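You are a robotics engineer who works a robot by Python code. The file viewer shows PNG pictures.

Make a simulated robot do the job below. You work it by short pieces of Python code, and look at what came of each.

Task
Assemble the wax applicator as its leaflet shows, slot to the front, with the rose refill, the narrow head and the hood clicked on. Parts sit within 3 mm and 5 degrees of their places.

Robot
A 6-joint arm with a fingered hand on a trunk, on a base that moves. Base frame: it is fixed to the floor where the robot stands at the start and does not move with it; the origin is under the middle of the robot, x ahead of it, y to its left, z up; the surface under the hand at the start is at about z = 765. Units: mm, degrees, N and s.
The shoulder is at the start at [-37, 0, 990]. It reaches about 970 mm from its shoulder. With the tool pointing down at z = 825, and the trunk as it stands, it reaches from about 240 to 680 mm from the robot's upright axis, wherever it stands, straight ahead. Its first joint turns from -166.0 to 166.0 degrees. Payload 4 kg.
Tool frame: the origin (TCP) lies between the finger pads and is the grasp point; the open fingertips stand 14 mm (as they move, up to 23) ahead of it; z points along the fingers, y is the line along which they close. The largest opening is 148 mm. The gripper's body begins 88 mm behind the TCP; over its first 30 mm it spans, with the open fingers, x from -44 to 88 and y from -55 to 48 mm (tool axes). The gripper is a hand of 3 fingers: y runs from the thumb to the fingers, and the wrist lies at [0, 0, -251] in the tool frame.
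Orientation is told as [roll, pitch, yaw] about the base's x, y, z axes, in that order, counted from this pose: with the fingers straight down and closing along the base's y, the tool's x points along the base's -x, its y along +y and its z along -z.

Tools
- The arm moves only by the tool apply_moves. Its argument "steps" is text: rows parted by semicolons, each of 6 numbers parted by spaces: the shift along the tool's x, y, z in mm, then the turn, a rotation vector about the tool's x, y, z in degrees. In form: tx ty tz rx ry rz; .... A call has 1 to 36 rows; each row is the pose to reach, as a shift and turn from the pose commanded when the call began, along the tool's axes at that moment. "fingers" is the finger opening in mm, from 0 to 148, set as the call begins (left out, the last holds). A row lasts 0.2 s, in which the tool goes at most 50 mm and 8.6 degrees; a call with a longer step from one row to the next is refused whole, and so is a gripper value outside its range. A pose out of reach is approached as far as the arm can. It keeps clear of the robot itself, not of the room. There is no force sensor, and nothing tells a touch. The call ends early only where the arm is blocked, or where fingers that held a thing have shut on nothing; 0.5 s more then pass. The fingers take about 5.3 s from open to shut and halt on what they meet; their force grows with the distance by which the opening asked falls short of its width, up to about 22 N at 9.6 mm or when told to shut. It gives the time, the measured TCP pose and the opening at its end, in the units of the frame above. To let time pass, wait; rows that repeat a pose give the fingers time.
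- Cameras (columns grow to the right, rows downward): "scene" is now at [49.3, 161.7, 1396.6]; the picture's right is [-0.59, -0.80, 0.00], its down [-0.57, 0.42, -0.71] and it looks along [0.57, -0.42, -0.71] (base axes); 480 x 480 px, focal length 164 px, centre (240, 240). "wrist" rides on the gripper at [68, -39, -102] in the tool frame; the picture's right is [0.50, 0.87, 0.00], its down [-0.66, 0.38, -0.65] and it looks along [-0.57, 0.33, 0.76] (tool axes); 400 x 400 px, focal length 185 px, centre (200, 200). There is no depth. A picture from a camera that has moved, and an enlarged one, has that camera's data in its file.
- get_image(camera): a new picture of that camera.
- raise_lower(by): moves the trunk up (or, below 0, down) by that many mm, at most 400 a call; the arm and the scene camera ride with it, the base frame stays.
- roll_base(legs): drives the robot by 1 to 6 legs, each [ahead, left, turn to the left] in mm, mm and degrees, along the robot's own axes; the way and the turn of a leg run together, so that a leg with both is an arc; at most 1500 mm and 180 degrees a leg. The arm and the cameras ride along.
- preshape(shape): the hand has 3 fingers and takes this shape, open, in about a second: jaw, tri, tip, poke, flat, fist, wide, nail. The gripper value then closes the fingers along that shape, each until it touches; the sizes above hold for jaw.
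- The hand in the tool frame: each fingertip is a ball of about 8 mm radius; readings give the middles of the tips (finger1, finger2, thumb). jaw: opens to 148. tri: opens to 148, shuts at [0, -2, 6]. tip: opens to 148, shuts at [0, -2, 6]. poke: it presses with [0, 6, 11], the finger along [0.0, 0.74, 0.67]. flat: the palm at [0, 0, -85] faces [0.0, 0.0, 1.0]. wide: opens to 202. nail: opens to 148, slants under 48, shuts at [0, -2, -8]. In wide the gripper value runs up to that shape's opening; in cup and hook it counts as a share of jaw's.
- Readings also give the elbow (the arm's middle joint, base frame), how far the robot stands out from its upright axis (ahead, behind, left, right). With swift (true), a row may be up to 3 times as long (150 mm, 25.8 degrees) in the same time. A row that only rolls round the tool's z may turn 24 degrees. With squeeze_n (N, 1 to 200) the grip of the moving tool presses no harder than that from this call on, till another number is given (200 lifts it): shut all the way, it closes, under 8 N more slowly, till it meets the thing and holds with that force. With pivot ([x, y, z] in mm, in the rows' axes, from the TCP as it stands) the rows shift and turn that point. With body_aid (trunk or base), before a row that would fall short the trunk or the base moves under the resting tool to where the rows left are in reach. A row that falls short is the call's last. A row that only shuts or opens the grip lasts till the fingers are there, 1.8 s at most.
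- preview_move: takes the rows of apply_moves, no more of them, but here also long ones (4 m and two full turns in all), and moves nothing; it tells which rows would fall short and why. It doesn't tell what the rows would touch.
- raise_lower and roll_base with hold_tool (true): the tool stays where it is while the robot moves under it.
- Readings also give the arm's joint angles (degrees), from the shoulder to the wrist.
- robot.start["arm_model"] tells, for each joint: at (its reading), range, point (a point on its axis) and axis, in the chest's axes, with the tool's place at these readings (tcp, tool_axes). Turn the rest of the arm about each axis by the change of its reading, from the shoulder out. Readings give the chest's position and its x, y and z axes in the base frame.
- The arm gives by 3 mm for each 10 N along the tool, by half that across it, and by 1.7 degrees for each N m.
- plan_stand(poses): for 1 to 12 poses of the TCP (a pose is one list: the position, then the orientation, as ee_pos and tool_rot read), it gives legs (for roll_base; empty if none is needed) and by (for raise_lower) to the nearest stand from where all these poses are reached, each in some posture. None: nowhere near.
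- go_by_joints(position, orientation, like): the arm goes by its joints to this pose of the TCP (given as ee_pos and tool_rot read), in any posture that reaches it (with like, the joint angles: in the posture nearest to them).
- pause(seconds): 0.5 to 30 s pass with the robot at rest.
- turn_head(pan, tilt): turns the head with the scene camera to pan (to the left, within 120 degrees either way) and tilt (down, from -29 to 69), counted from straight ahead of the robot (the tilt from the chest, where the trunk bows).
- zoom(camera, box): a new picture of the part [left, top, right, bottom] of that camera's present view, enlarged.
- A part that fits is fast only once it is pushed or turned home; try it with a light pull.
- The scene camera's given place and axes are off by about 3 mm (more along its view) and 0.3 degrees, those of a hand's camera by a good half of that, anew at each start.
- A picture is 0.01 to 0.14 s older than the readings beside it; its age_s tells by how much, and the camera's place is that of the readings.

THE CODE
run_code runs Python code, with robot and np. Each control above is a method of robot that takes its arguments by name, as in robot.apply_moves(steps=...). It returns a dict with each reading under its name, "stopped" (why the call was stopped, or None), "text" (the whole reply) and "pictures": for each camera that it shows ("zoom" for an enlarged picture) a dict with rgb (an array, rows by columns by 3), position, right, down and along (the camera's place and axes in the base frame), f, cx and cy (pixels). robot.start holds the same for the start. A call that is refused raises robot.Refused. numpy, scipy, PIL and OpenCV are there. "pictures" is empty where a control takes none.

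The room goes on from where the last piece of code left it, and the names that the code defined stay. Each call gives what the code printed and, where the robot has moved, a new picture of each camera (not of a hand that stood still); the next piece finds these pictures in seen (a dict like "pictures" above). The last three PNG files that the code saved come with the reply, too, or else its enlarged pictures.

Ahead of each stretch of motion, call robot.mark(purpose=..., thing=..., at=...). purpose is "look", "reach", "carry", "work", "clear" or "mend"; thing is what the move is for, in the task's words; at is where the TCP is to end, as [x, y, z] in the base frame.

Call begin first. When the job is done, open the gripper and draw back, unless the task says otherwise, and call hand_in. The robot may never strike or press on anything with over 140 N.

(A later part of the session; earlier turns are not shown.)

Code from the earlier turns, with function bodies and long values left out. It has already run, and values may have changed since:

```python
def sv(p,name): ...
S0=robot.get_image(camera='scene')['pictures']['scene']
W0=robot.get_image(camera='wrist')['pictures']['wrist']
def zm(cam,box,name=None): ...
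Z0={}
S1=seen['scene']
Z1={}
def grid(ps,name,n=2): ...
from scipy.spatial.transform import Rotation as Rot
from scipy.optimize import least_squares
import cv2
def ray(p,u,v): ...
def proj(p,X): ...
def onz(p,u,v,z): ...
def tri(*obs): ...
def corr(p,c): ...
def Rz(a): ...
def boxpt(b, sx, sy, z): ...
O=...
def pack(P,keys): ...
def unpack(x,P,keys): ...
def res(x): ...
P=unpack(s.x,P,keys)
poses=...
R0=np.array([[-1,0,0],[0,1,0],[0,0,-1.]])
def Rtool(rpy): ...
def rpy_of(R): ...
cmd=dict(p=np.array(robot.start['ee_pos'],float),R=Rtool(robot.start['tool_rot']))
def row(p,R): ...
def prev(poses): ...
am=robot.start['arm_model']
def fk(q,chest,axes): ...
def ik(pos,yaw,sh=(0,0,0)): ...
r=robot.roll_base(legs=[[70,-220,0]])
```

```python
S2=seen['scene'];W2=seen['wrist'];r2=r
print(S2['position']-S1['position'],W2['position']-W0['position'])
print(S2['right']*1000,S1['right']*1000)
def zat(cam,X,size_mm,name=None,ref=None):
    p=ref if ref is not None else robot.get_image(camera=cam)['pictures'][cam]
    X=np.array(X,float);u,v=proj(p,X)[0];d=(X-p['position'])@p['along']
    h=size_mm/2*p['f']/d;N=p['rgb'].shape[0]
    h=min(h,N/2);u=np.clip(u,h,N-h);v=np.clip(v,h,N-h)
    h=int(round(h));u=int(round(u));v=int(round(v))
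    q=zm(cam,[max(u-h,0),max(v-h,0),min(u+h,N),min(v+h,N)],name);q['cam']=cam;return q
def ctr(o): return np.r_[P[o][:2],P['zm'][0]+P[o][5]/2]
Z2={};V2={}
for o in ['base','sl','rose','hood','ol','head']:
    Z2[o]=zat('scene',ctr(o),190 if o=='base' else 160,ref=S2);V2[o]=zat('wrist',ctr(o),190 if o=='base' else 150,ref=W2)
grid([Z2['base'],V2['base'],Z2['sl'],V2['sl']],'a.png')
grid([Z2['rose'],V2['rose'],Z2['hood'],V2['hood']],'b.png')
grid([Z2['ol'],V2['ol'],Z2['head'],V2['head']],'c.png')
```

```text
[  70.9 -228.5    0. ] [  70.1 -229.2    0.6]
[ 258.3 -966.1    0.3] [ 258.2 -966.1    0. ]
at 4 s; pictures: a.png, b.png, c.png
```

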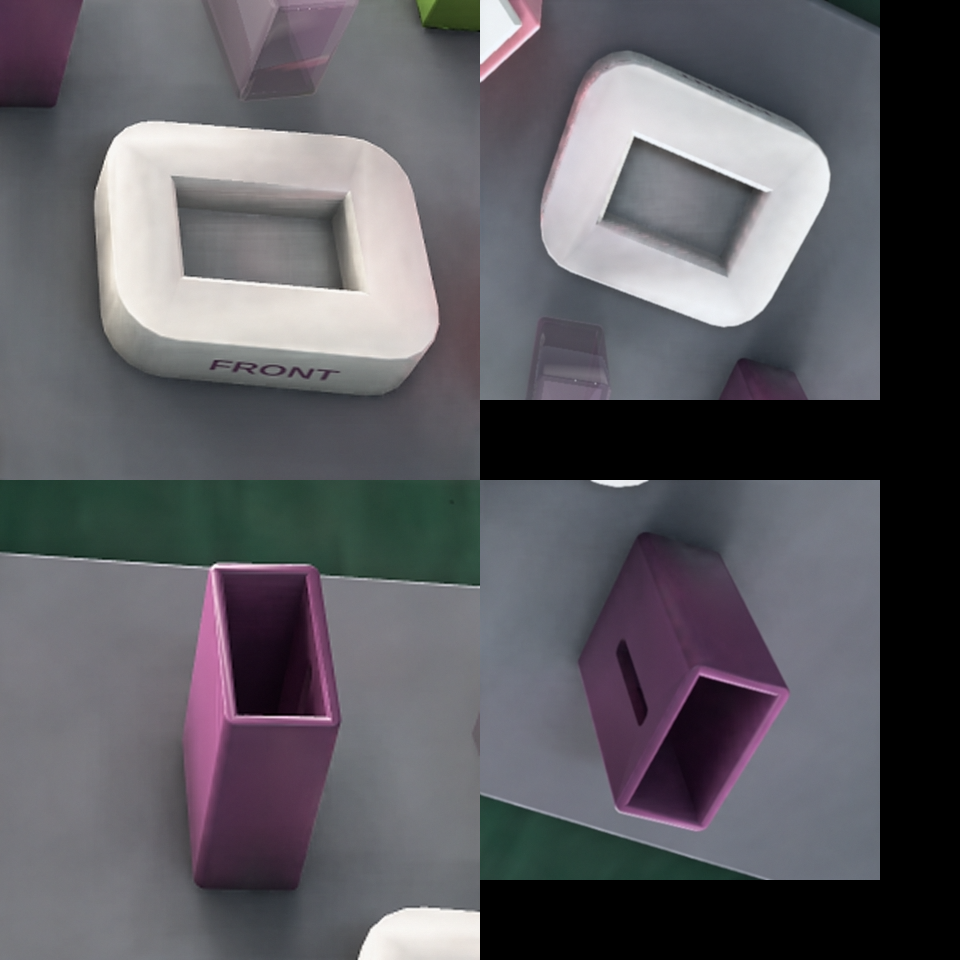

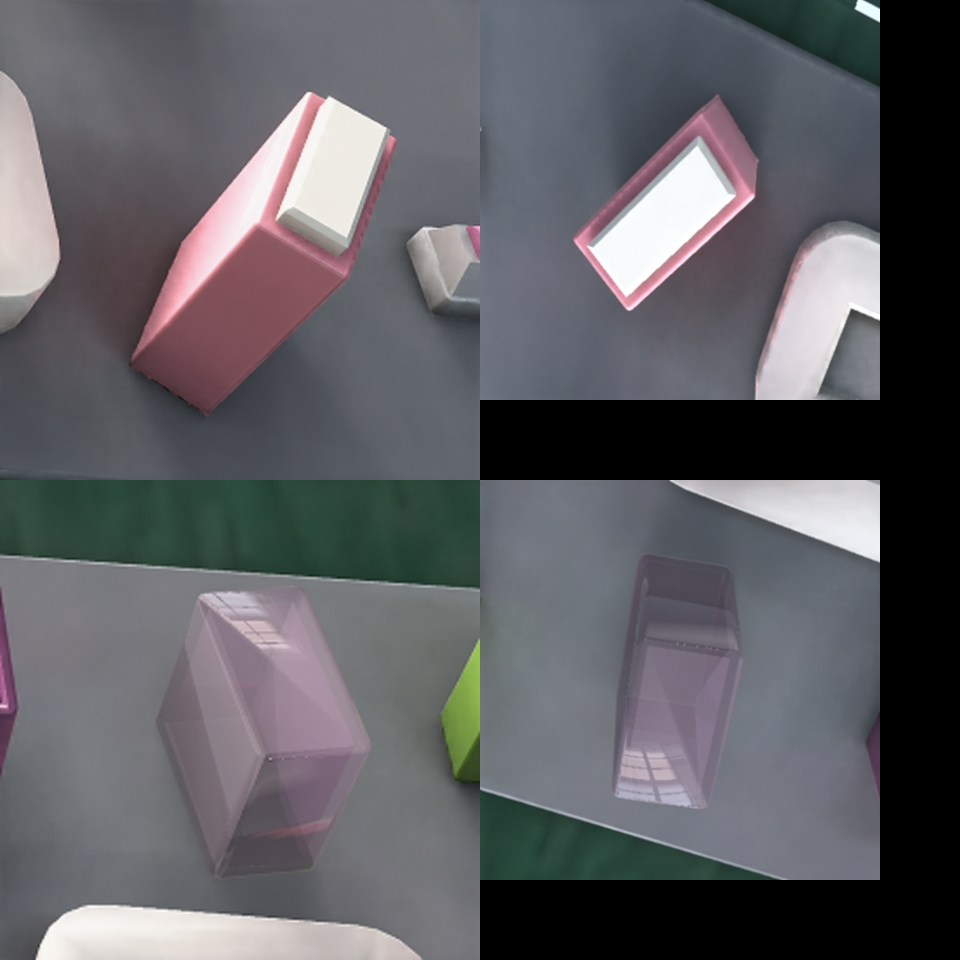

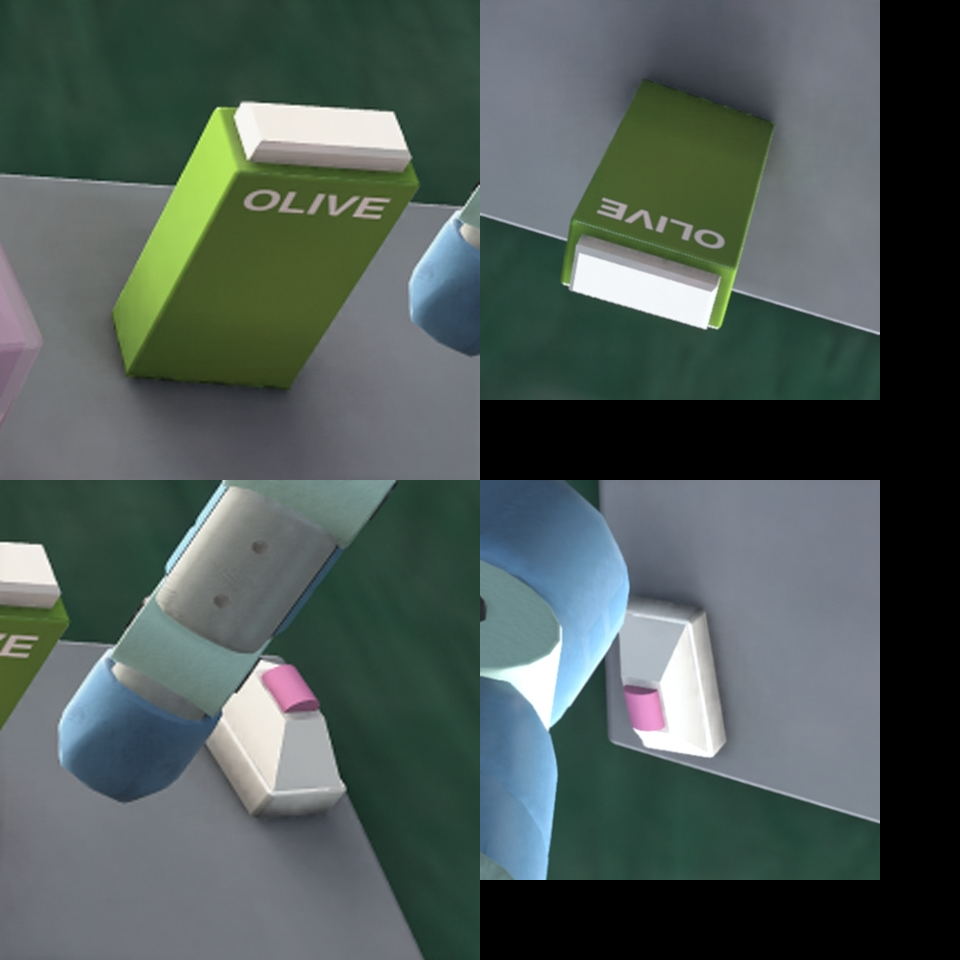

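```python
def add(o,p,k,pts):
    for sx,sy,t,u,v in pts: O.append((o,sx,sy,t,p,k,u,v))
add('base',Z2['base'],'cs',[(1,-1,1,171,175),(-1,-1,1,351,192),(-1,1,1,368,294),(1,1,1,182,277)])
add('base',V2['base'],'cw',[(1,-1,1,248,278),(-1,-1,1,117,223),(-1,1,1,154,131),(1,1,1,293,190)])
add('sl',Z2['sl'],'cs',[(1,1,1,210,83),(1,-1,1,319,84),(-1,-1,1,342,246),(-1,1,1,224,246),(-1,1,0,195,408),(-1,-1,0,299,409),(1,1,0,183,262)])
add('sl',V2['sl'],'cw',[(1,1,1,225,353),(1,-1,1,133,331),(-1,-1,1,214,185),(-1,1,1,312,208),(-1,1,0,238,67),(-1,-1,0,162,50),(1,-1,0,98,181)])
add('rose',Z2['rose'],'cs',[(1,1,1,309,91),(-1,1,1,258,222),(-1,-1,1,347,278),(1,-1,1,397,140),(-1,1,0,130,364),(-1,-1,0,207,416),(1,1,0,182,243)])
add('rose',V2['rose'],'cw',[(1,1,1,150,312),(-1,1,1,276,196),(1,-1,1,93,240),(-1,1,0,280,159),(-1,-1,0,238,95)])
add('hood',Z2['hood'],'cs',[(1,1,1,199,112),(1,-1,1,303,106),(-1,-1,1,372,268),(-1,1,1,263,277),(-1,1,0,216,399),(-1,-1,0,313,390),(1,1,0,155,240)])
add('hood',V2['hood'],'cw',[(1,1,1,229,330),(1,-1,1,132,319),(-1,1,1,264,173),(-1,1,0,252,86),(-1,-1,0,159,73)])
add('ol',Z2['ol'],'cs',[(1,1,0,127,378),(-1,1,0,291,390),(1,-1,0,112,320),(1,1,1,238,171),(-1,1,1,420,185),(1,-1,1,218,107)])
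add('ol',V2['ol'],'cw',[(1,1,0,295,123),(-1,1,0,165,79),(1,1,1,256,268),(-1,1,1,91,219),(1,-1,1,241,329),(-1,-1,1,81,284)])
add('head',Z2['head'],'cs',[(-1,1,0,252,337),(-1,-1,0,330,328),(-1,1,1,270,315),(-1,-1,1,347,308)])
add('head',V2['head'],'cw',[(-1,1,0,226,128),(1,1,0,247,260),(1,1,1,233,279)])
def shot(p): return tuple(np.round(p['position'],1))
def solveBA():
    global P
    sh=sorted({shot(o[4]) for o in O})
    for s_ in sh: P.setdefault(s_,np.zeros(6))
    keys=['cs','cw','zm','base','sl','rose','hood','head','ol']+sh
    def res(x):
        Q=unpack(x,P,keys);r=[];cache={}
        for o,sx,sy,t,p,k,u,v in O:
            if id(p) not in cache: cache[id(p)]=corr(p,Q[k]+Q[shot(p)])
            X=boxpt(Q[o],sx,sy,Q['zm'][0]+t*Q[o][5]);q=cache[id(p)]
            d=(X-q['position'])@q['along']
            r+=list((proj(q,X)[0]-[u,v])*d/q['f']/0.5)
        r+=list(Q['cs']/[3,3,5,.3,.3,.3])+list(Q['cw']/[1.7,1.7,3,.17,.17,.17])
        for s_ in sh: r+=list(Q[s_]/[.4,.4,.4,.04,.04,.04])
        return np.array(r)
    s=least_squares(res,pack(P,keys),loss='soft_l1');P=unpack(s.x,P,keys)
    sd=unpack(np.sqrt(np.diag(np.linalg.inv(s.jac.T@s.jac))),P,keys)
    for k in keys: print(np.array(k),P[k],sd[k])
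    print(np.std(s.fun),np.abs(s.fun).max())
solveBA()
```

```text
cs [-2.34 -2.57  3.97  0.18 -0.06  0.12] [1.13 1.79 1.87 0.08 0.09 0.09]
cw [-0.04  0.08  1.03 -0.21 -0.04  0.03] [1.16 1.45 2.1  0.11 0.1  0.1 ]
zm [781.14] [2.52]
base [ 456.42 -110.27   99.4    69.33   41.41   33.01] [1.23 1.18 0.23 0.33 0.3  0.53]
sl [536.69  -1.69  13.68  64.05  35.59  99.34] [1.28 1.17 0.22 0.34 0.26 0.48]
rose [ 441.16 -227.87  -22.9    53.89   26.22  113.76] [1.3  1.29 0.24 0.32 0.22 0.49]
hood [ 568.63 -107.97   20.58   62.91   34.6    71.53] [1.4  1.28 0.27 0.35 0.33 0.43]
head [ 665.83 -339.48   19.3    53.43   24.95   13.28] [1.8  1.67 0.39 0.39 0.38 0.35]
ol [ 609.91 -206.03  100.15   54.44   25.78  113.49] [1.56 1.41 0.37 0.33 0.43 0.53]
[  49.3  161.7 1396.6] [ 0.04  0.14  0.26 -0.02  0.   -0.  ] [0.4  0.41 0.49 0.04 0.04 0.04]
[  62.6  231.  1396.8] [ 0.04 -0.18 -0.1   0.03  0.    0.01] [0.38 0.41 0.39 0.04 0.03 0.04]
[ 133.5    2.5 1396.8] [-0.11 -0.   -0.1  -0.   -0.01 -0.  ] [0.39 0.36 0.39 0.03 0.03 0.03]
[ 319.6    8.9 1208.8] [-0.03 -0.11 -0.04  0.01 -0.02  0.01] [0.37 0.37 0.38 0.04 0.04 0.04]
[ 389.7 -220.3 1209.4] [ 0.03  0.11  0.05 -0.02  0.02 -0.01] [0.38 0.38 0.38 0.04 0.04 0.04]
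1.2065716029462104 6.752258703279535
at 4 s; pictures: none, as the robot has not moved
```

```python
from scipy.interpolate import PchipInterpolator
cmd=dict(p=np.array([458.0,-181.4,1106.0]),R=Rtool([0,0,0.1]),e=np.array([0,0,0.1]))
LOG=[]
def plan(wps,vmax=36,wmax=7.5,nmin=2):
    W=np.array([np.r_[cmd['p'],cmd['e']]]+[np.array(w,float) for w in wps])
    d=np.diff(W,axis=0);seg=np.maximum(np.maximum(np.linalg.norm(d[:,:3],axis=1)/vmax,np.linalg.norm(d[:,3:],axis=1)/wmax),1e-3)
    s=np.r_[0,np.cumsum(seg)];f=PchipInterpolator(s,W,axis=0)
    ss=np.linspace(0,s[-1],600);D=f(ss);dd=np.diff(D,axis=0)
    c=np.r_[0,np.cumsum(np.maximum(np.linalg.norm(dd[:,:3],axis=1)/vmax,np.linalg.norm(dd[:,3:],axis=1)/wmax)+1e-9)]
    n=max(nmin,1)
    while True:
        k=np.arange(n);v=np.minimum(1,np.minimum((k+1)/2.5,(n-k)/3.))
        if v.sum()>=c[-1]: break
        n+=1
    t=np.cumsum(v)/v.sum()*c[-1]
    return f(np.interp(t,c,ss))
def run(Q,**kw):
    global last
    steps='; '.join(row(q[:3],Rtool(q[3:])) for q in Q)
    r=robot.apply_moves(steps=steps,**kw);last=r
    q=Q[-1];cmd['p']=np.array(q[:3]);cmd['e']=np.array(q[3:]);cmd['R']=Rtool(q[3:])
    LOG.append((np.array(q),r['ee_pos'],r['tool_rot']))
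    print('rows',len(Q),'stopped',r['stopped'],'| cmd',np.array(q),'| is',r['ee_pos'],r['tool_rot'],'| open',r['opening'],r['fingertips'],'| q',r['joint angles'],'| chest',r['chest position'])
    if r['stopped']: print(r['text'])
    return r
def go(wps,vmax=36,wmax=7.5,nmin=2,**kw): return run(plan(wps,vmax,wmax,nmin),**kw)
def here(): return np.r_[cmd['p'],cmd['e']]
def gripB(b,rad=8):
    r=(b[4]/2+rad)/0.866;off=b[3]/2-(r-rad)
    return r,off
rr,off=gripB(P['sl']);print(rr,off)
g=np.r_[P['sl'][:2],0]-Rz(P['sl'][2])@[off,0,0];yaw=P['sl'][2]-90
robot.mark(purpose='reach',thing='applicator sleeve with the slot',at=[float(g[0]),float(g[1]),868])
r=go([[g[0],g[1],925,0,0,yaw]],nmin=14,fingers=72)
```

```text
29.787050383102844 10.236790798501502
rows 14 stopped None | cmd [526.74  -4.11 925.     0.     0.   -76.32] | is [526.2, -4.3, 925.7] [-0.2, -0.2, -76.2] | open 71.8 [[37.9, 21.5, 6.2], [-36.8, 22.3, 5.8], [-0.9, -44.1, 5.4]] | q [-27.0, 18.9, 0.0, 87.4, -6.0, 63.6, 15.5] | chest [4.5, -229.7, 995.7]
at 8 s; pictures: scene, wrist
```

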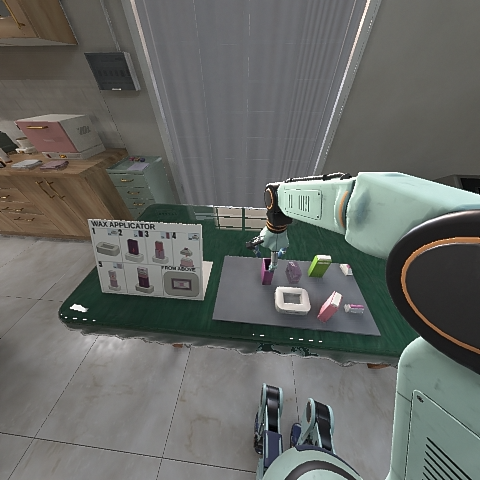

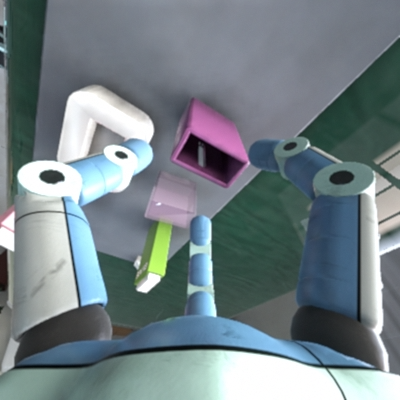

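```python
S3=seen['scene'];W3=seen['wrist']
print(S3['position'],S2['position'])
def drawbox(im,q,b,z0,z1,col=(255,255,0)):
    c=[(1,1),(1,-1),(-1,-1),(-1,1)]
    for z in (z0,z1):
        for sx,sy in c:
            u,v=proj(q,boxpt(b,sx,sy,z))[0]-0.5
            if abs(u)<5000 and abs(v)<5000: cv2.circle(im,(int(u*16),int(v*16)),24,col,-1,cv2.LINE_AA,4)
def ov(p,objs):
    im=np.ascontiguousarray(p['rgb']).astype(np.uint8).copy();q=corr(p,P['cs' if p['cam']=='scene' else 'cw']+P.get(shot(p),0))
    for o in objs: drawbox(im,q,P[o],P['zm'][0],P['zm'][0]+P[o][5])
    return im
V3={o:zat('wrist',ctr(o)+[0,0,10],150,ref=W3) for o in ['sl','base','hood','ol']}
Z3={o:zat('scene',ctr(o),120,ref=S3) for o in ['head']}
Z3['hand']=zat('scene',[527,-4,920],220,ref=S3)
grid([V3[o] for o in V3],'a.png');grid([ov(V3[o],[o]) for o in V3],'b.png');grid([Z3['head'],ov(Z3['hand'],['sl'])],'c.png')
```

```text
[ 133.5    1.7 1396.9] [ 133.5    2.5 1396.8]
at 8 s; pictures: a.png, b.png, c.png
```

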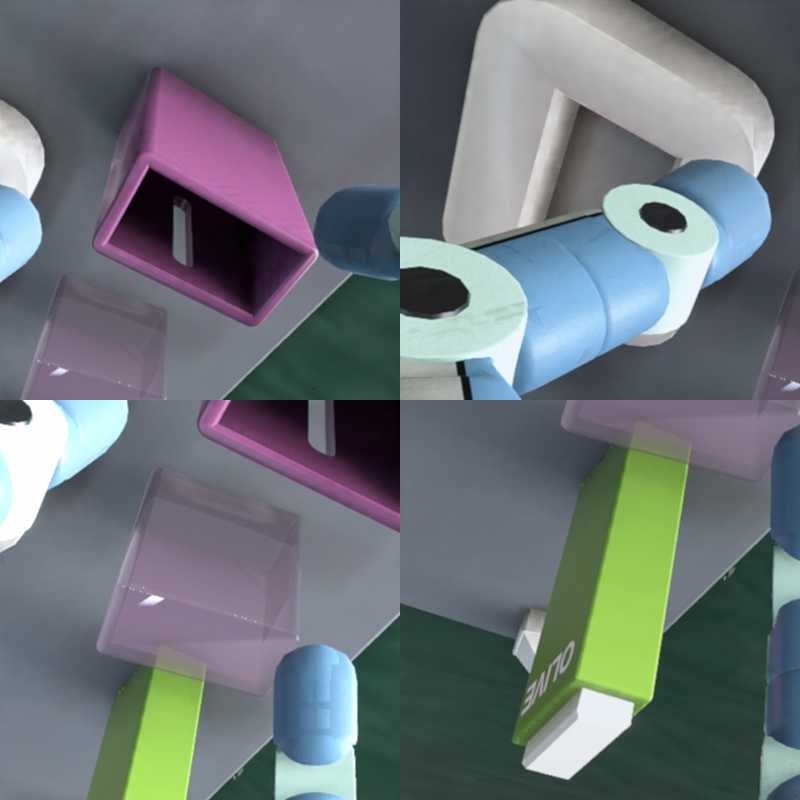

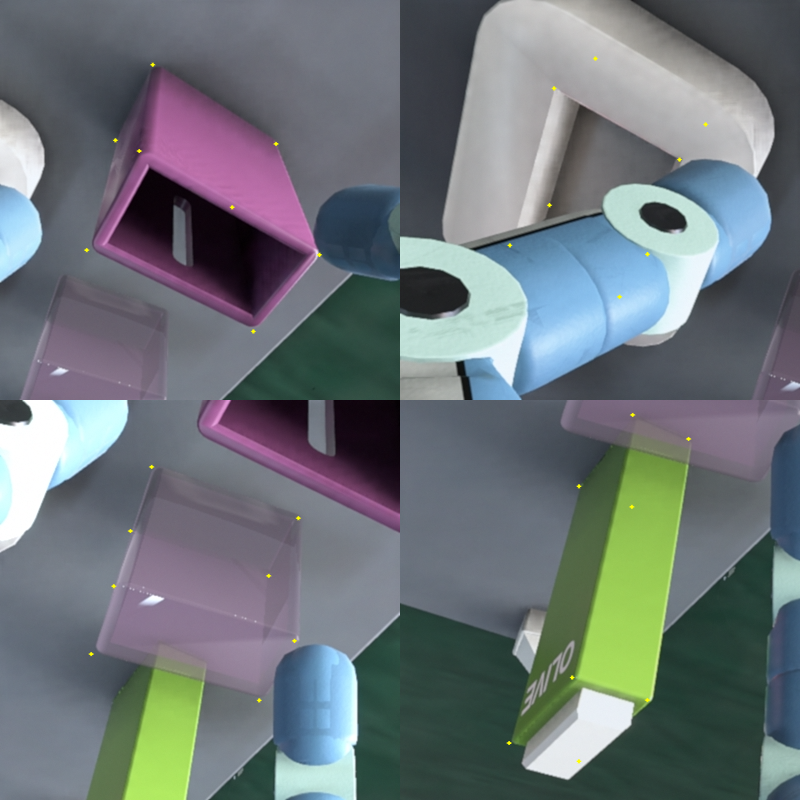

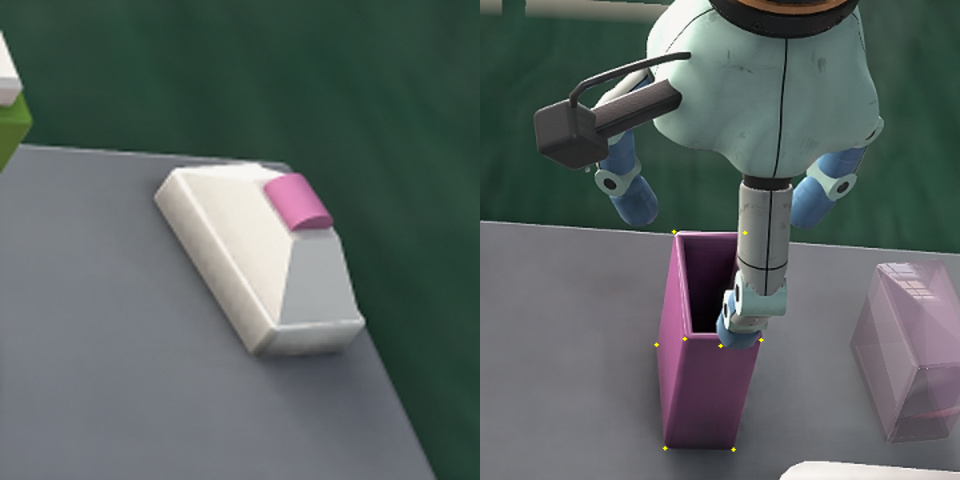

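```python
from scipy.ndimage import map_coordinates,gaussian_filter
add('sl',V3['sl'],'cw',[(1,1,1,321,253),(1,-1,1,252,329),(-1,-1,1,89,248),(-1,1,1,141,150),(-1,1,0,154,64),(1,1,0,276,141)])
add('base',V3['base'],'cw',[(1,1,1,156,88),(1,-1,1,280,158)])
add('ol',V3['ol'],'cw',[(1,1,0,235,18),(1,-1,0,291,42),(1,1,1,173,281),(1,-1,1,252,302),(-1,1,1,111,343)])
add('head',Z3['head'],'cs',[(-1,1,0,252,358),(-1,-1,0,348,351),(-1,1,1,274,330),(-1,-1,1,367,322),(1,1,0,152,200),(1,1,1,174,166)])
solveBA()
def rbox(L,T,z0,z1,rho,tag=''):
    h=np.array([L/2-rho,T/2-rho,(z1-z0)/2-rho]);c=np.array([0,0,(z0+z1)/2]);E=[];I=np.eye(3)
    for a in range(3):
        b,d=(a+1)%3,(a+2)%3
        for s1 in(1,-1):
            for s2 in(1,-1):
                m=c+I[b]*s1*h[b]+I[d]*s2*h[d]
                nz=(I[b]*s1+I[d]*s2)[2]
                E.append((m-I[a]*h[a],m+I[a]*h[a],rho,I[b]*s1,I[d]*s2,tag+('v' if a==2 else 't' if nz>0 else 'b')))
    return E
def rect(L,T,z,tag):
    c=[np.array([sx*L/2,sy*T/2,z]) for sx,sy in[(1,1),(1,-1),(-1,-1),(-1,1)]]
    return [(c[i],c[(i+1)%4],0,None,None,tag) for i in range(4)]
def model(o,d):
    if o=='base': return rect(d[0],d[1],d[2],'r')
    if o=='sl': return rbox(d[0],d[1],0,d[2],d[3])+rect(d[4],d[5],d[2],'r')
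    if o in('rose','ol'): return rbox(d[0],d[1],0,d[2],d[3])+rect(d[4],d[5],d[6],'r')
    if o=='hood': return rbox(d[0],d[1],0,d[2],d[3])
    if o=='head': return [e for e in rbox(d[0],d[1],0,d[2],d[3]) if e[5]!='t']
D=dict(base=np.array([69.3,41.4,33]),sl=np.array([64,35.6,99.3,2,56,28.]),rose=np.array([54,26,113.7,1,44,16,124.]),hood=np.array([63,34.6,71.5,2]),head=np.array([53.4,25,13.3,1.5]))
def poseR(ps): return Rot.from_euler('xy',ps[3:5],degrees=True).as_matrix()@Rz(ps[5])
def detect(q,E,ps,win=1.5,tags=None,thr=2.5,step=7,mask=None):
    if '_g' not in q: q['_g']=gaussian_filter(np.asarray(q['rgb'],float),(0.8,0.8,0))
    im=q['_g'];N=im.shape[0];R=poseR(ps);t=ps[:3];cl=R.T@(q['position']-t);out=[]
    for i,(a,b,rho,n1,n2,tag) in enumerate(E):
        if tags is not None and tag not in tags: continue
        n=np.cross(b-a,a-cl);n/=np.linalg.norm(n);sg=0
        if n1 is not None:
            if (((cl-a)@n1-rho)>0)==(((cl-a)@n2-rho)>0): continue
            sg=np.sign(n@(n1+n2))
        A=R@(a+sg*rho*n)+t;B=R@(b+sg*rho*n)+t
        if min((A-q['position'])@q['along'],(B-q['position'])@q['along'])<10: continue
        pa,pb=proj(q,[A,B]);ln=np.linalg.norm(pb-pa)
        if ln<12: continue
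        tt=(pb-pa)/ln;nn=np.array([-tt[1],tt[0]]);pts=[]
        for s_ in np.linspace(.1,.9,int(np.clip(ln/step,3,24))):
            X=A+(B-A)*s_;c=proj(q,X)[0];w=max(win*q['f']/((X-q['position'])@q['along']),3)
            if c.min()<w+3 or c.max()>N-w-3: continue
            if mask is not None and not mask(X,c,tag): continue
            k=np.arange(-w,w+.01,.25);G=c[None,None]+k[:,None,None]*nn+np.arange(-3,4)[None,:,None]*tt-0.5
            v=np.stack([map_coordinates(im[...,ch],[G[...,1],G[...,0]],order=1).mean(1) for ch in range(3)],1)
            gr=gaussian_filter(np.linalg.norm(np.gradient(v,.25,axis=0),axis=1),2);j=gr.argmax()
            if j<2 or j>len(k)-3 or gr[j]<thr: continue
            dj=(gr[j-1]-gr[j+1])/(2*(gr[j-1]-2*gr[j]+gr[j+1])-1e-9)
            pts.append(c+(k[j]+dj*.25)*nn)
        if len(pts)>=3: out.append((i,sg,np.array(pts)))
    return out
def eres(q,E,ps,det):
    R=poseR(ps);cl=R.T@(q['position']-ps[:3]);M=R.T@np.c_[q['right'],q['down'],q['along']];r=[]
    for i,sg,pts in det:
        a,b,rho=E[i][:3]
        d=np.c_[(pts[:,0]-q['cx'])/q['f'],(pts[:,1]-q['cy'])/q['f'],np.ones(len(pts))]@M.T
        n=np.cross(b-a,d);n/=np.linalg.norm(n,axis=1)[:,None]
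        r.append(n@(cl-a)-sg*rho)
    return np.concatenate(r) if r else np.zeros(0)
def show(q,E,ps,det,im=None):
    if im is None: im=np.ascontiguousarray(q['rgb']).astype(np.uint8).copy()
    if not det: return im
    r=eres(q,E,ps,det);pts=np.concatenate([d[2] for d in det])
    for (u,v),e in zip(pts-0.5,r): cv2.circle(im,(int(u*16),int(v*16)),16,(0,255,0) if abs(e)<.4 else (255,0,0),-1,cv2.LINE_AA,4)
    return im
# neck top of the refill
for pts in [((329,97),(148,295)),((386,130),(113,247)),((347,238),(221,143)),((289,205),(255,193))]:
    X,e=tri((corr(Z2['rose'],P['cs']),*pts[0]),(corr(V2['rose'],P['cw']),*pts[1]));print(Rz(-P['rose'][2])@(X-np.r_[P['rose'][:2],P['zm']]),e)
for u,v in [(149,166),(305,255),(249,317),(108,244)]:
    print(Rz(-P['sl'][2])@(onz(corr(V3['sl'],P['cw']),u,v,P['zm'][0]+P['sl'][5])-np.r_[P['sl'][:2],P['zm']]))
```

```text
cs [-2.48 -2.12  4.6   0.19 -0.06  0.08] [1.   1.78 1.82 0.08 0.08 0.08]
cw [-0.34  0.45  1.95 -0.11 -0.01  0.04] [0.64 1.45 1.79 0.09 0.09 0.09]
zm [780.62] [2.36]
base [ 456.71 -110.17   99.46   69.35   41.31   32.96] [0.52 0.53 0.22 0.3  0.27 0.47]
sl [536.76  -1.56  13.73  63.78  35.54  99.37] [0.52 0.53 0.2  0.3  0.24 0.44]
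rose [ 441.56 -227.79  -22.86   53.92   26.23  113.72] [0.57 0.63 0.23 0.32 0.21 0.45]
hood [ 568.89 -107.82   20.62   62.9    34.6    71.52] [0.59 0.59 0.26 0.33 0.32 0.41]
head [ 666.24 -339.34   19.38   53.35   25.31   13.44] [0.87 0.86 0.34 0.36 0.35 0.33]
ol [ 610.57 -205.94   99.96   54.23   26.13  113.29] [0.65 0.66 0.33 0.32 0.34 0.44]
[  49.3  161.7 1396.6] [ 0.    0.12  0.26 -0.02 -0.   -0.  ] [0.38 0.39 0.49 0.04 0.03 0.04]
[  62.6  231.  1396.8] [ 0.08 -0.13 -0.1   0.02  0.01  0.01] [0.38 0.39 0.39 0.04 0.03 0.03]
[ 133.5    1.7 1396.9] [ 0.   -0.02  0.03  0.   -0.   -0.  ] [0.37 0.36 0.39 0.03 0.03 0.04]
[ 133.5    2.5 1396.8] [-0.12 -0.01 -0.13 -0.   -0.   -0.01] [0.36 0.34 0.39 0.03 0.03 0.03]
[ 319.6    8.9 1208.8] [-0.02 -0.09  0.02  0.01 -0.02  0.01] [0.35 0.36 0.37 0.04 0.04 0.04]
[ 389.7 -220.3 1209.4] [ 0.05  0.2  -0.06 -0.04  0.03 -0.03] [0.37 0.4  0.37 0.05 0.05 0.05]
[ 472.1   54.1 1028.7] [-0.04 -0.07  0.07  0.02 -0.01  0.02] [0.39 0.37 0.38 0.04 0.04 0.04]
1.1723130465088591 6.287669995134864
[ 22.06   8.61 121.43] [0.33 0.33]
[ 21.56  -8.08 121.33] [0.18 0.18]
[-22.98  -7.4  124.48] [0.35 0.35]
[-23.25   8.43 124.42] [0.7 0.7]
[-27.73  14.76  99.37]
[28.11 14.67 99.37]
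[ 26.93 -14.09  99.37]
[-27.21 -13.16  99.37]
at 8 s; pictures: none, as the robot has not moved
```

```python
for k,p in Z0.items(): p['cam']='wrist' if k[0]=='w' else 'scene'
for k,p in Z1.items(): p['cam']='scene'
PS={o+'_p':np.array(P[o][:3]) for o in['base','sl','rose','hood','head','ol']}
G=dict(cs=P['cs'].copy(),cw=P['cw'].copy(),zm=P['zm'].copy(),**PS,**{o+'_d':D[o].copy() for o in D})
for k in P:
    if isinstance(k,tuple): G[k]=P[k].copy()
VIEWS=[('base',p) for p in[Z0['base'],Z1['b2'],Z0['w1'],Z2['base'],V2['base']]]+[('sl',p) for p in[Z0['body'],Z1['sl'],Z0['w2'],Z2['sl'],V2['sl'],V3['sl']]]+\
 [('rose',p) for p in[Z0['rose'],Z1['r2'],Z0['w3'],Z2['rose'],V2['rose']]]+[('ol',p) for p in[Z0['head'],Z2['ol'],V2['ol'],V3['ol']]]+\
 [('hood',p) for p in[Z0['hood'],Z1['hood'],Z0['w2'],Z2['hood'],V2['hood'],V3['hood']]]+[('head',p) for p in[Z0['head'],Z1['head'],Z3['head'],V2['head']]]
def cam(p,Q=None):
    Q=Q or G;q=corr(p,Q['cs' if p['cam']=='scene' else 'cw']+Q.get(shot(p),0));return q
def ED(o,Q): return model(o,Q[('rose' if o=='ol' else o)+'_d'])
def pose0(o,Q): v=Q[o+'_p'];return np.array([v[0],v[1],Q['zm'][0],0,0,v[2]])
def edgeBA(win=1.3):
    global G,DET
    DET=[detect(cam(p),ED(o,G),pose0(o,G),win,thr=1.5 if o=='hood' else 2.5) for o,p in VIEWS]
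    sh=sorted({shot(p) for o,p in VIEWS})
    for s_ in sh: G.setdefault(s_,np.zeros(6))
    keys=[k for k in G if isinstance(k,str)]+sh
    def res(x):
        Q=unpack(x,G,keys);Es={o:ED(o,Q) for o in['base','sl','rose','hood','head','ol']}
        r=[eres(cam(p,Q),Es[o],pose0(o,Q),d)/.25 for (o,p),d in zip(VIEWS,DET)]
        r=np.concatenate(r);r=np.sign(r)*np.sqrt(np.log1p(r*r))*0.5
        return np.concatenate([r,Q['cs']/[3,3,5,.3,.3,.3],Q['cw']/[1.7,1.7,3,.17,.17,.17]]+[Q[s_]/[.4,.4,.4,.05,.05,.05] for s_ in sh]+[(Q[o+'_d']-D[o])/1.5 for o in D])
    s=least_squares(res,pack(G,keys),max_nfev=15);G=unpack(s.x,G,keys)
    sd=unpack(np.sqrt(np.diag(np.linalg.inv(s.jac.T@s.jac))),G,keys)
    for k in keys: print(np.array(k),G[k],sd[k])
import time;t=time.time();edgeBA();print(time.time()-t)
ims=[show(cam(p),ED(o,G),pose0(o,G),d) for (o,p),d in zip(VIEWS,DET)]
grid([ims[i] for i in(3,4,8,9,10,14)],'a.png',3);grid([ims[i] for i in(15,17,23,25,28,29)],'b.png',3)
```

```text
cs [-1.88 -2.81  4.42  0.19 -0.09  0.15] [0.67 1.42 1.5  0.05 0.06 0.06]
cw [-0.42  0.21  1.68 -0.21 -0.01  0.02] [0.48 1.25 1.48 0.05 0.07 0.07]
zm [780.2] [1.98]
base_p [ 457.72 -110.66   99.5 ] [0.46 0.43 0.19]
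sl_p [536.87  -1.39  13.34] [0.45 0.42 0.14]
rose_p [ 442.26 -228.23  -23.18] [0.48 0.48 0.15]
hood_p [ 570.02 -108.12   21.71] [0.49 0.46 0.27]
head_p [ 666.94 -339.79   19.54] [0.75 0.72 0.36]
ol_p [ 610.92 -205.95   99.75] [0.55 0.53 0.21]
base_d [69.21 40.95 33.55] [0.22 0.12 0.28]
sl_d [63.13 35.67 99.98  0.57 56.03 28.14] [0.31 0.22 0.28 0.4  0.22 0.12]
rose_d [ 54.47  27.15 113.75   1.23  44.1   15.25 123.05] [0.17 0.14 0.31 0.25 0.24 0.11 0.24]
hood_d [64.5  34.9  72.11  2.66] [0.29 0.31 0.29 0.43]
head_d [53.06 25.22 13.3  -0.39] [0.52 0.69 1.5  0.91]
[  49.3  161.7 1396.6] [ 0.03  0.07  0.12 -0.05 -0.02  0.03] [0.37 0.35 0.34 0.04 0.04 0.04]
[  62.6  231.  1396.8] [ 0.14 -0.03  0.14  0.05  0.02  0.01] [0.36 0.35 0.34 0.04 0.03 0.03]
[ 133.5    1.7 1396.9] [ 0.01 -0.03 -0.01  0.01  0.   -0.  ] [0.38 0.37 0.39 0.04 0.03 0.05]
[ 133.5    2.5 1396.8] [-0.22 -0.06 -0.22 -0.01  0.   -0.02] [0.33 0.34 0.31 0.03 0.03 0.03]
[ 319.6    8.9 1208.8] [ 0.03 -0.08 -0.18  0.01 -0.03  0.  ] [0.33 0.33 0.32 0.04 0.04 0.04]
[ 389.7 -220.3 1209.4] [-0.02  0.12  0.15 -0.01  0.05 -0.06] [0.35 0.33 0.33 0.04 0.04 0.04]
[ 472.1   54.1 1028.7] [-0.04 -0.03  0.06 -0.01 -0.02  0.06] [0.38 0.35 0.35 0.04 0.04 0.04]
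15.173324823379517
at 8 s; pictures: a.png, b.png
```

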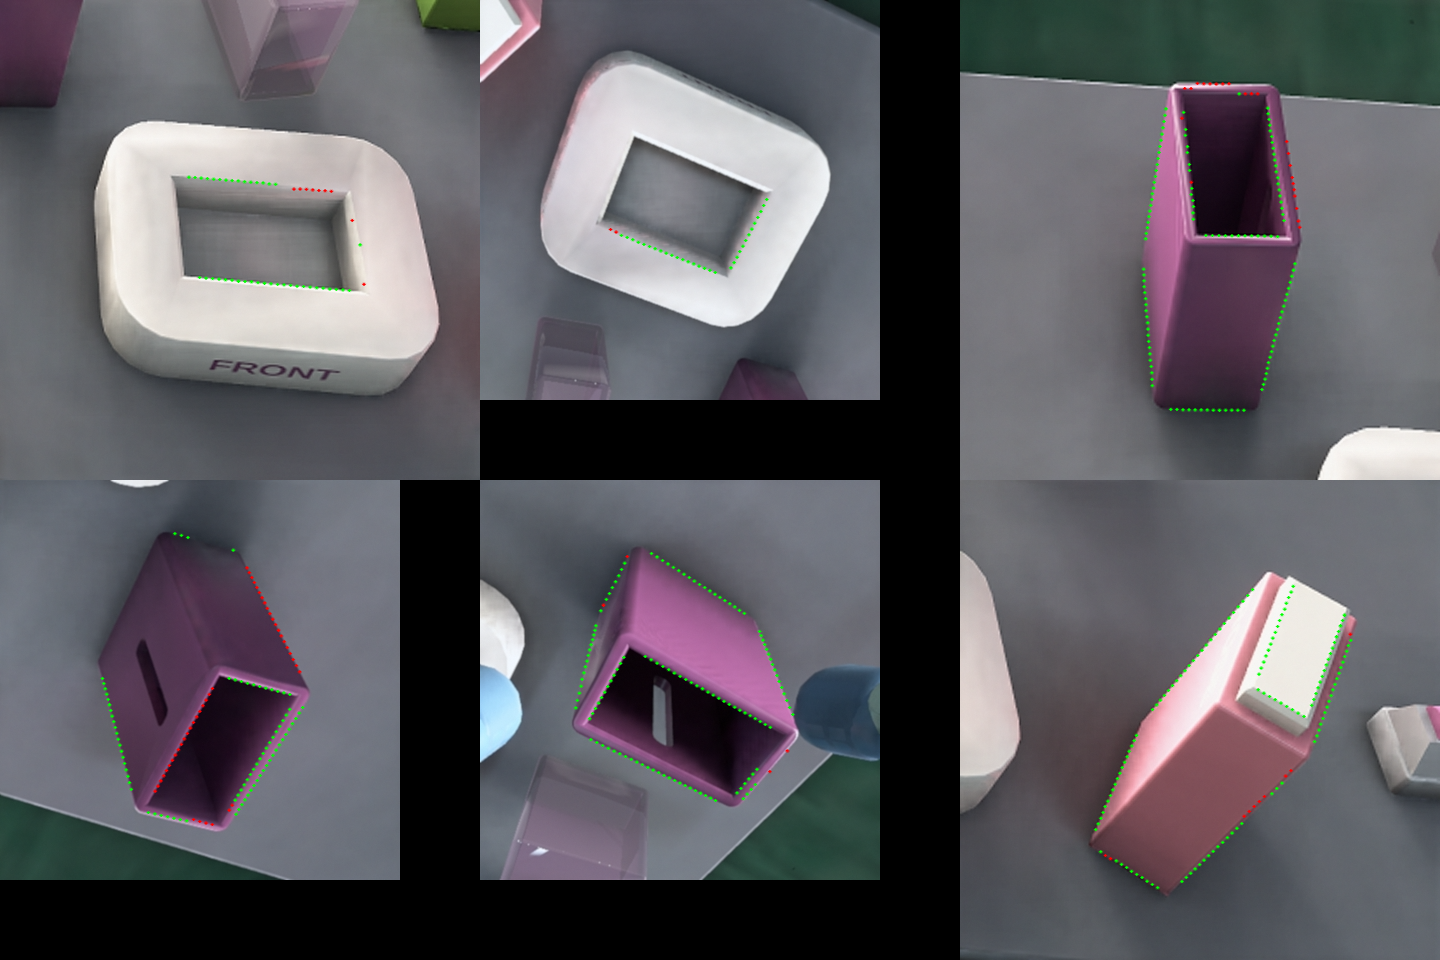

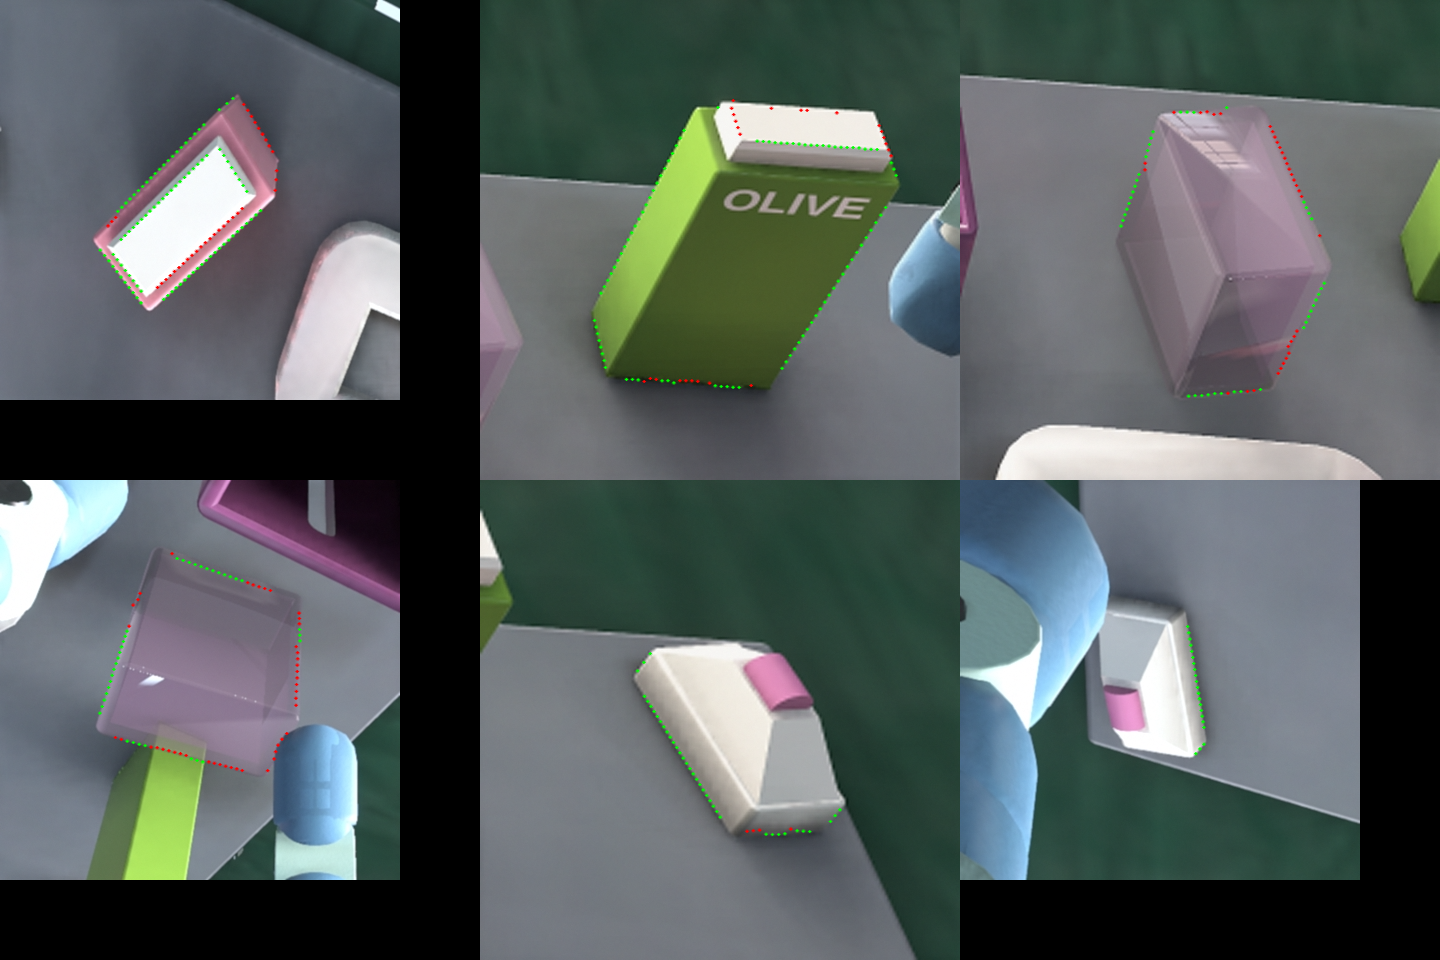

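```python
def tcp_from_cam(p):
    c30,s30=np.cos(np.radians(30)),.5
    Rc=np.c_[p['right'],p['down'],p['along']]
    el=np.radians(49.2)
    al=np.array([-c30*np.cos(el),s30*np.cos(el),np.sin(el)]);ri=np.array([s30,c30,0]);dn=np.cross(al,ri)
    R=Rc@np.c_[ri,dn,al].T;U,_,Vt=np.linalg.svd(R);R=U@Vt
    return p['position']-R@[68,-39.2,-102.3],R
for w in (W0,W2,W3):
    t,R=tcp_from_cam(w);print(t,rpy_of(R))
g=np.r_[G['sl_p'][:2],0]-Rz(13.4)@[10.0,0,0]
r=go([[g[0]+.4,g[1]+.2,867,0,0,13.4-90]],vmax=25)
r=run([here()]*2,fingers=0,squeeze_n=12)
```

```text
[ 387.58   48.15 1106.51] [0.01 0.   0.02]
[ 457.71 -181.05 1107.13] [ 0.05  0.01 -0.04]
[526.63  -2.9  926.7 ] [ -0.02  -0.27 -76.03]
rows 5 stopped None | cmd [527.54  -3.5  867.     0.     0.   -76.6 ] | is [528.2, -4.5, 867.0] [0.0, -0.2, -76.6] | open 71.8 [[37.9, 21.5, 6.2], [-36.8, 22.3, 5.8], [-0.9, -44.1, 5.4]] | q [-26.2, 22.7, 0.0, 91.4, -6.3, 55.8, 16.0] | chest [4.6, -229.7, 995.7]
rows 2 stopped None | cmd [527.54  -3.5  867.     0.     0.   -76.6 ] | is [528.3, -4.3, 867.6] [-0.1, -0.2, -76.6] | open 41.1 [[23.9, 13.0, 4.9], [-23.6, 14.2, 4.5], [-0.2, -26.6, 4.4]] | q [-26.2, 22.8, 0.0, 91.3, -6.3, 55.8, 16.0] | chest [4.6, -229.6, 995.7]
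at 11 s; pictures: scene, wrist
```

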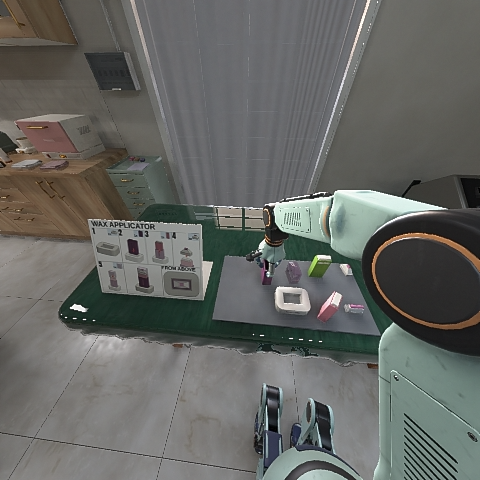

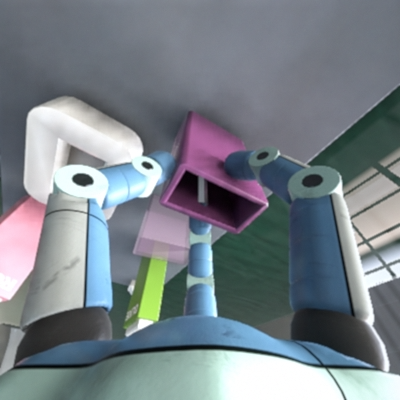

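```python
def fitpose(o,pics,ps0,wins=(3,1.5,1),prior=(3,3,3,3,3,3),tags=None,thr=2.5,mask=None,E=None,quiet=False):
    E=E or ED(o,G);ps=np.array(ps0,float);qs=[cam(p) for p in pics]
    for w in wins:
        det=[detect(q,E,ps,w,tags,thr,mask=mask) for q in qs];sc=max(.25,w/5)
        def res(x):
            r=np.concatenate([eres(q,E,x,d) for q,d in zip(qs,det)])/sc
            return np.r_[np.sign(r)*np.sqrt(np.log1p(r*r))*.5,(x-ps0)/prior]
        s=least_squares(res,ps);ps=s.x
    if not quiet: print(o,'pose',ps,'sd',np.sqrt(np.diag(np.linalg.inv(s.jac.T@s.jac))))
    return ps,[show(q,E,ps,d) for q,d in zip(qs,det)]
W=seen['wrist'];S=seen['scene']
w=zat('wrist',[537,-1,860],130,ref=W);s_=zat('scene',[537,-1,830],160,ref=S)
ps,ims=fitpose('sl',[w],pose0('sl',G))
ps,ims=fitpose('sl',[w,s_],pose0('sl',G));grid(ims,'a.png')
t,R=tcp_from_cam(W);print(t,rpy_of(R))
def inhand(ps,t,R): return R.T@(ps[:3]-t),R.T@poseR(ps)
H=inhand(ps,t,R);print(H)
V4={o:zat('wrist',ctr(o)+[0,0,10],170,ref=W) for o in ['base','rose']};grid(list(V4.values()),'b.png')
```

```text
sl pose [537.17  -1.31 781.21  -0.61  -0.01  13.74] sd [0.16 0.13 0.23 0.1  0.12 0.26]
sl pose [537.13  -1.38 780.67  -0.39   0.15  13.6 ] sd [0.15 0.09 0.2  0.1  0.11 0.18]
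[528.42  -4.38 867.75] [  0.01  -0.2  -76.68]
(array([ 1.23,  9.14, 87.08]), array([[ 0.,  1.,  0.],
       [ 1., -0.,  0.],
       [ 0.,  0., -1.]]))
at 11 s; pictures: a.png, b.png
```

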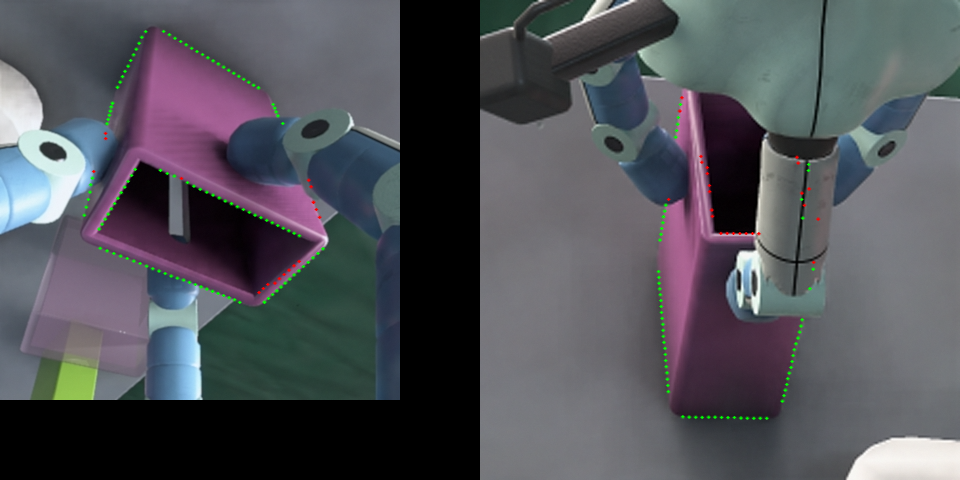

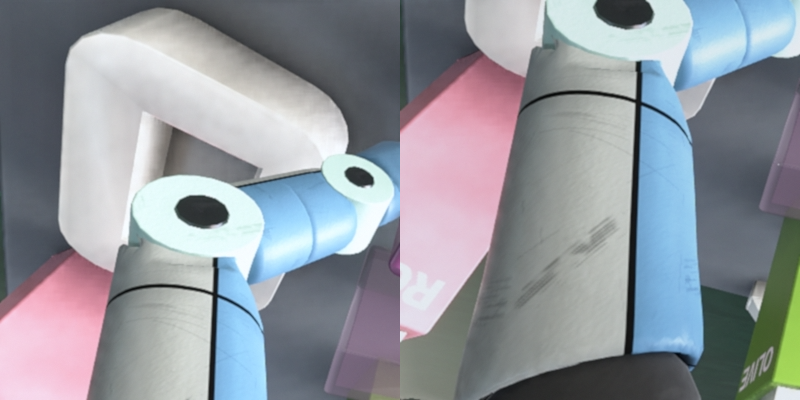

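```python
def tool_for(H,ps,yawref):
    R=poseR(ps)@H[1].T;t=ps[:3]-R@H[0];e=rpy_of(R);e[2]=(e[2]-yawref+180)%360-180+yawref
    return np.r_[t,e]
B=G['base_p'];T=tool_for(H,np.array([B[0]-.3,B[1],823,0,0,B[2]-180]),-170);print(T)
robot.mark(purpose='carry',thing='applicator sleeve with the slot',at=[float(T[0]),float(T[1]),875])
h=here()
r=go([h+[0,0,40,0,0,0],np.r_[(h[:2]+T[:2])/2,935,(h[3:]+T[3:])/2],T+[0,0,10,0,0,0],T],vmax=28)
```

```text
[ 454.47 -101.49  910.03    0.25    0.14 -170.77]
rows 17 stopped stopped in row 6: the held thing left the tool; the commanded pose is now the measured one | cmd [ 454.47 -101.49  910.03    0.25    0.14 -170.77] | is [511.2, -24.4, 928.8] [0.3, 0.0, -97.3] | open 25.9 [[14.7, 8.9, 4.8], [-14.7, 9.3, 4.7], [-0.1, -20.2, 5.1]] | q [-25.5, 14.9, 0.0, 93.1, -5.8, 61.3, 35.2] | chest [4.5, -229.7, 995.7]
clock: 12.5
ee_pos: [511.2, -24.4, 928.8]
tool_rot: [0.3, 0.0, -97.3]
opening: 25.9
shape: jaw
fingertips: [[14.7, 8.9, 4.8], [-14.7, 9.3, 4.7], [-0.1, -20.2, 5.1]]
joint angles: [-25.5, 14.9, 0.0, 93.1, -5.8, 61.3, 35.2]
elbow: [223.1, -172.7, 1311.1]
joints allow a turn about the tool's z of: [130.0, -200.0]
trunk travel left (down, up): [-139.0, 178.0]
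robot x, y, heading: [72.8, -227.8, 0.1]
stands out: [494.0, 317.0, 349.0, 260.0]
chest position: [4.5, -229.7, 995.7]
chest axes: [[0.9798, 0.0, -0.1999], [0.0, 1.0, 0.0001], [0.1999, -0.0001, 0.9798]]
head pan, tilt: [15.0, 45.0]
stopped in row 6: the held thing left the tool; the commanded pose is now the measured one
at 13 s; pictures: scene, wrist
```

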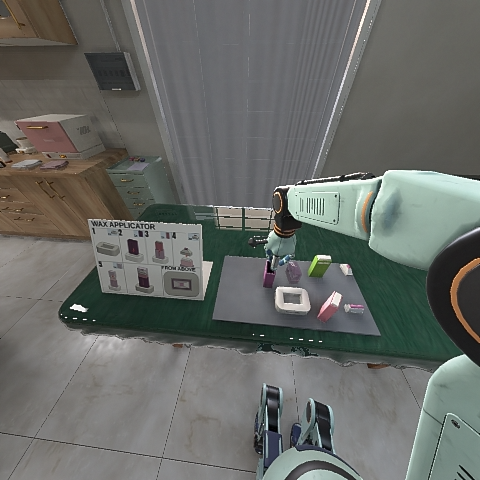

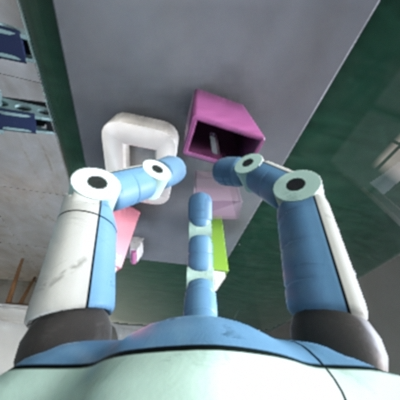

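```python
def sync(r):
    cmd['p']=np.array(r['ee_pos'],float);e=np.array(r['tool_rot'],float);cmd['e']=e;cmd['R']=Rtool(e)
sync(r)
a=robot.get_image(camera='wrist');print(a['text']);W=a['pictures']['wrist'];S=robot.get_image(camera='scene')['pictures']['scene']
w=zat('wrist',[530,-5,850],170,ref=W);s_=zat('scene',[530,-5,850],220,ref=S)
grid([ov(w,['sl']),ov(s_,['sl'])],'a.png')
w2=zm('wrist',[130,120,270,260],'b.png')
```

```text
taken
at 13 s; pictures: a.png, b.png
```

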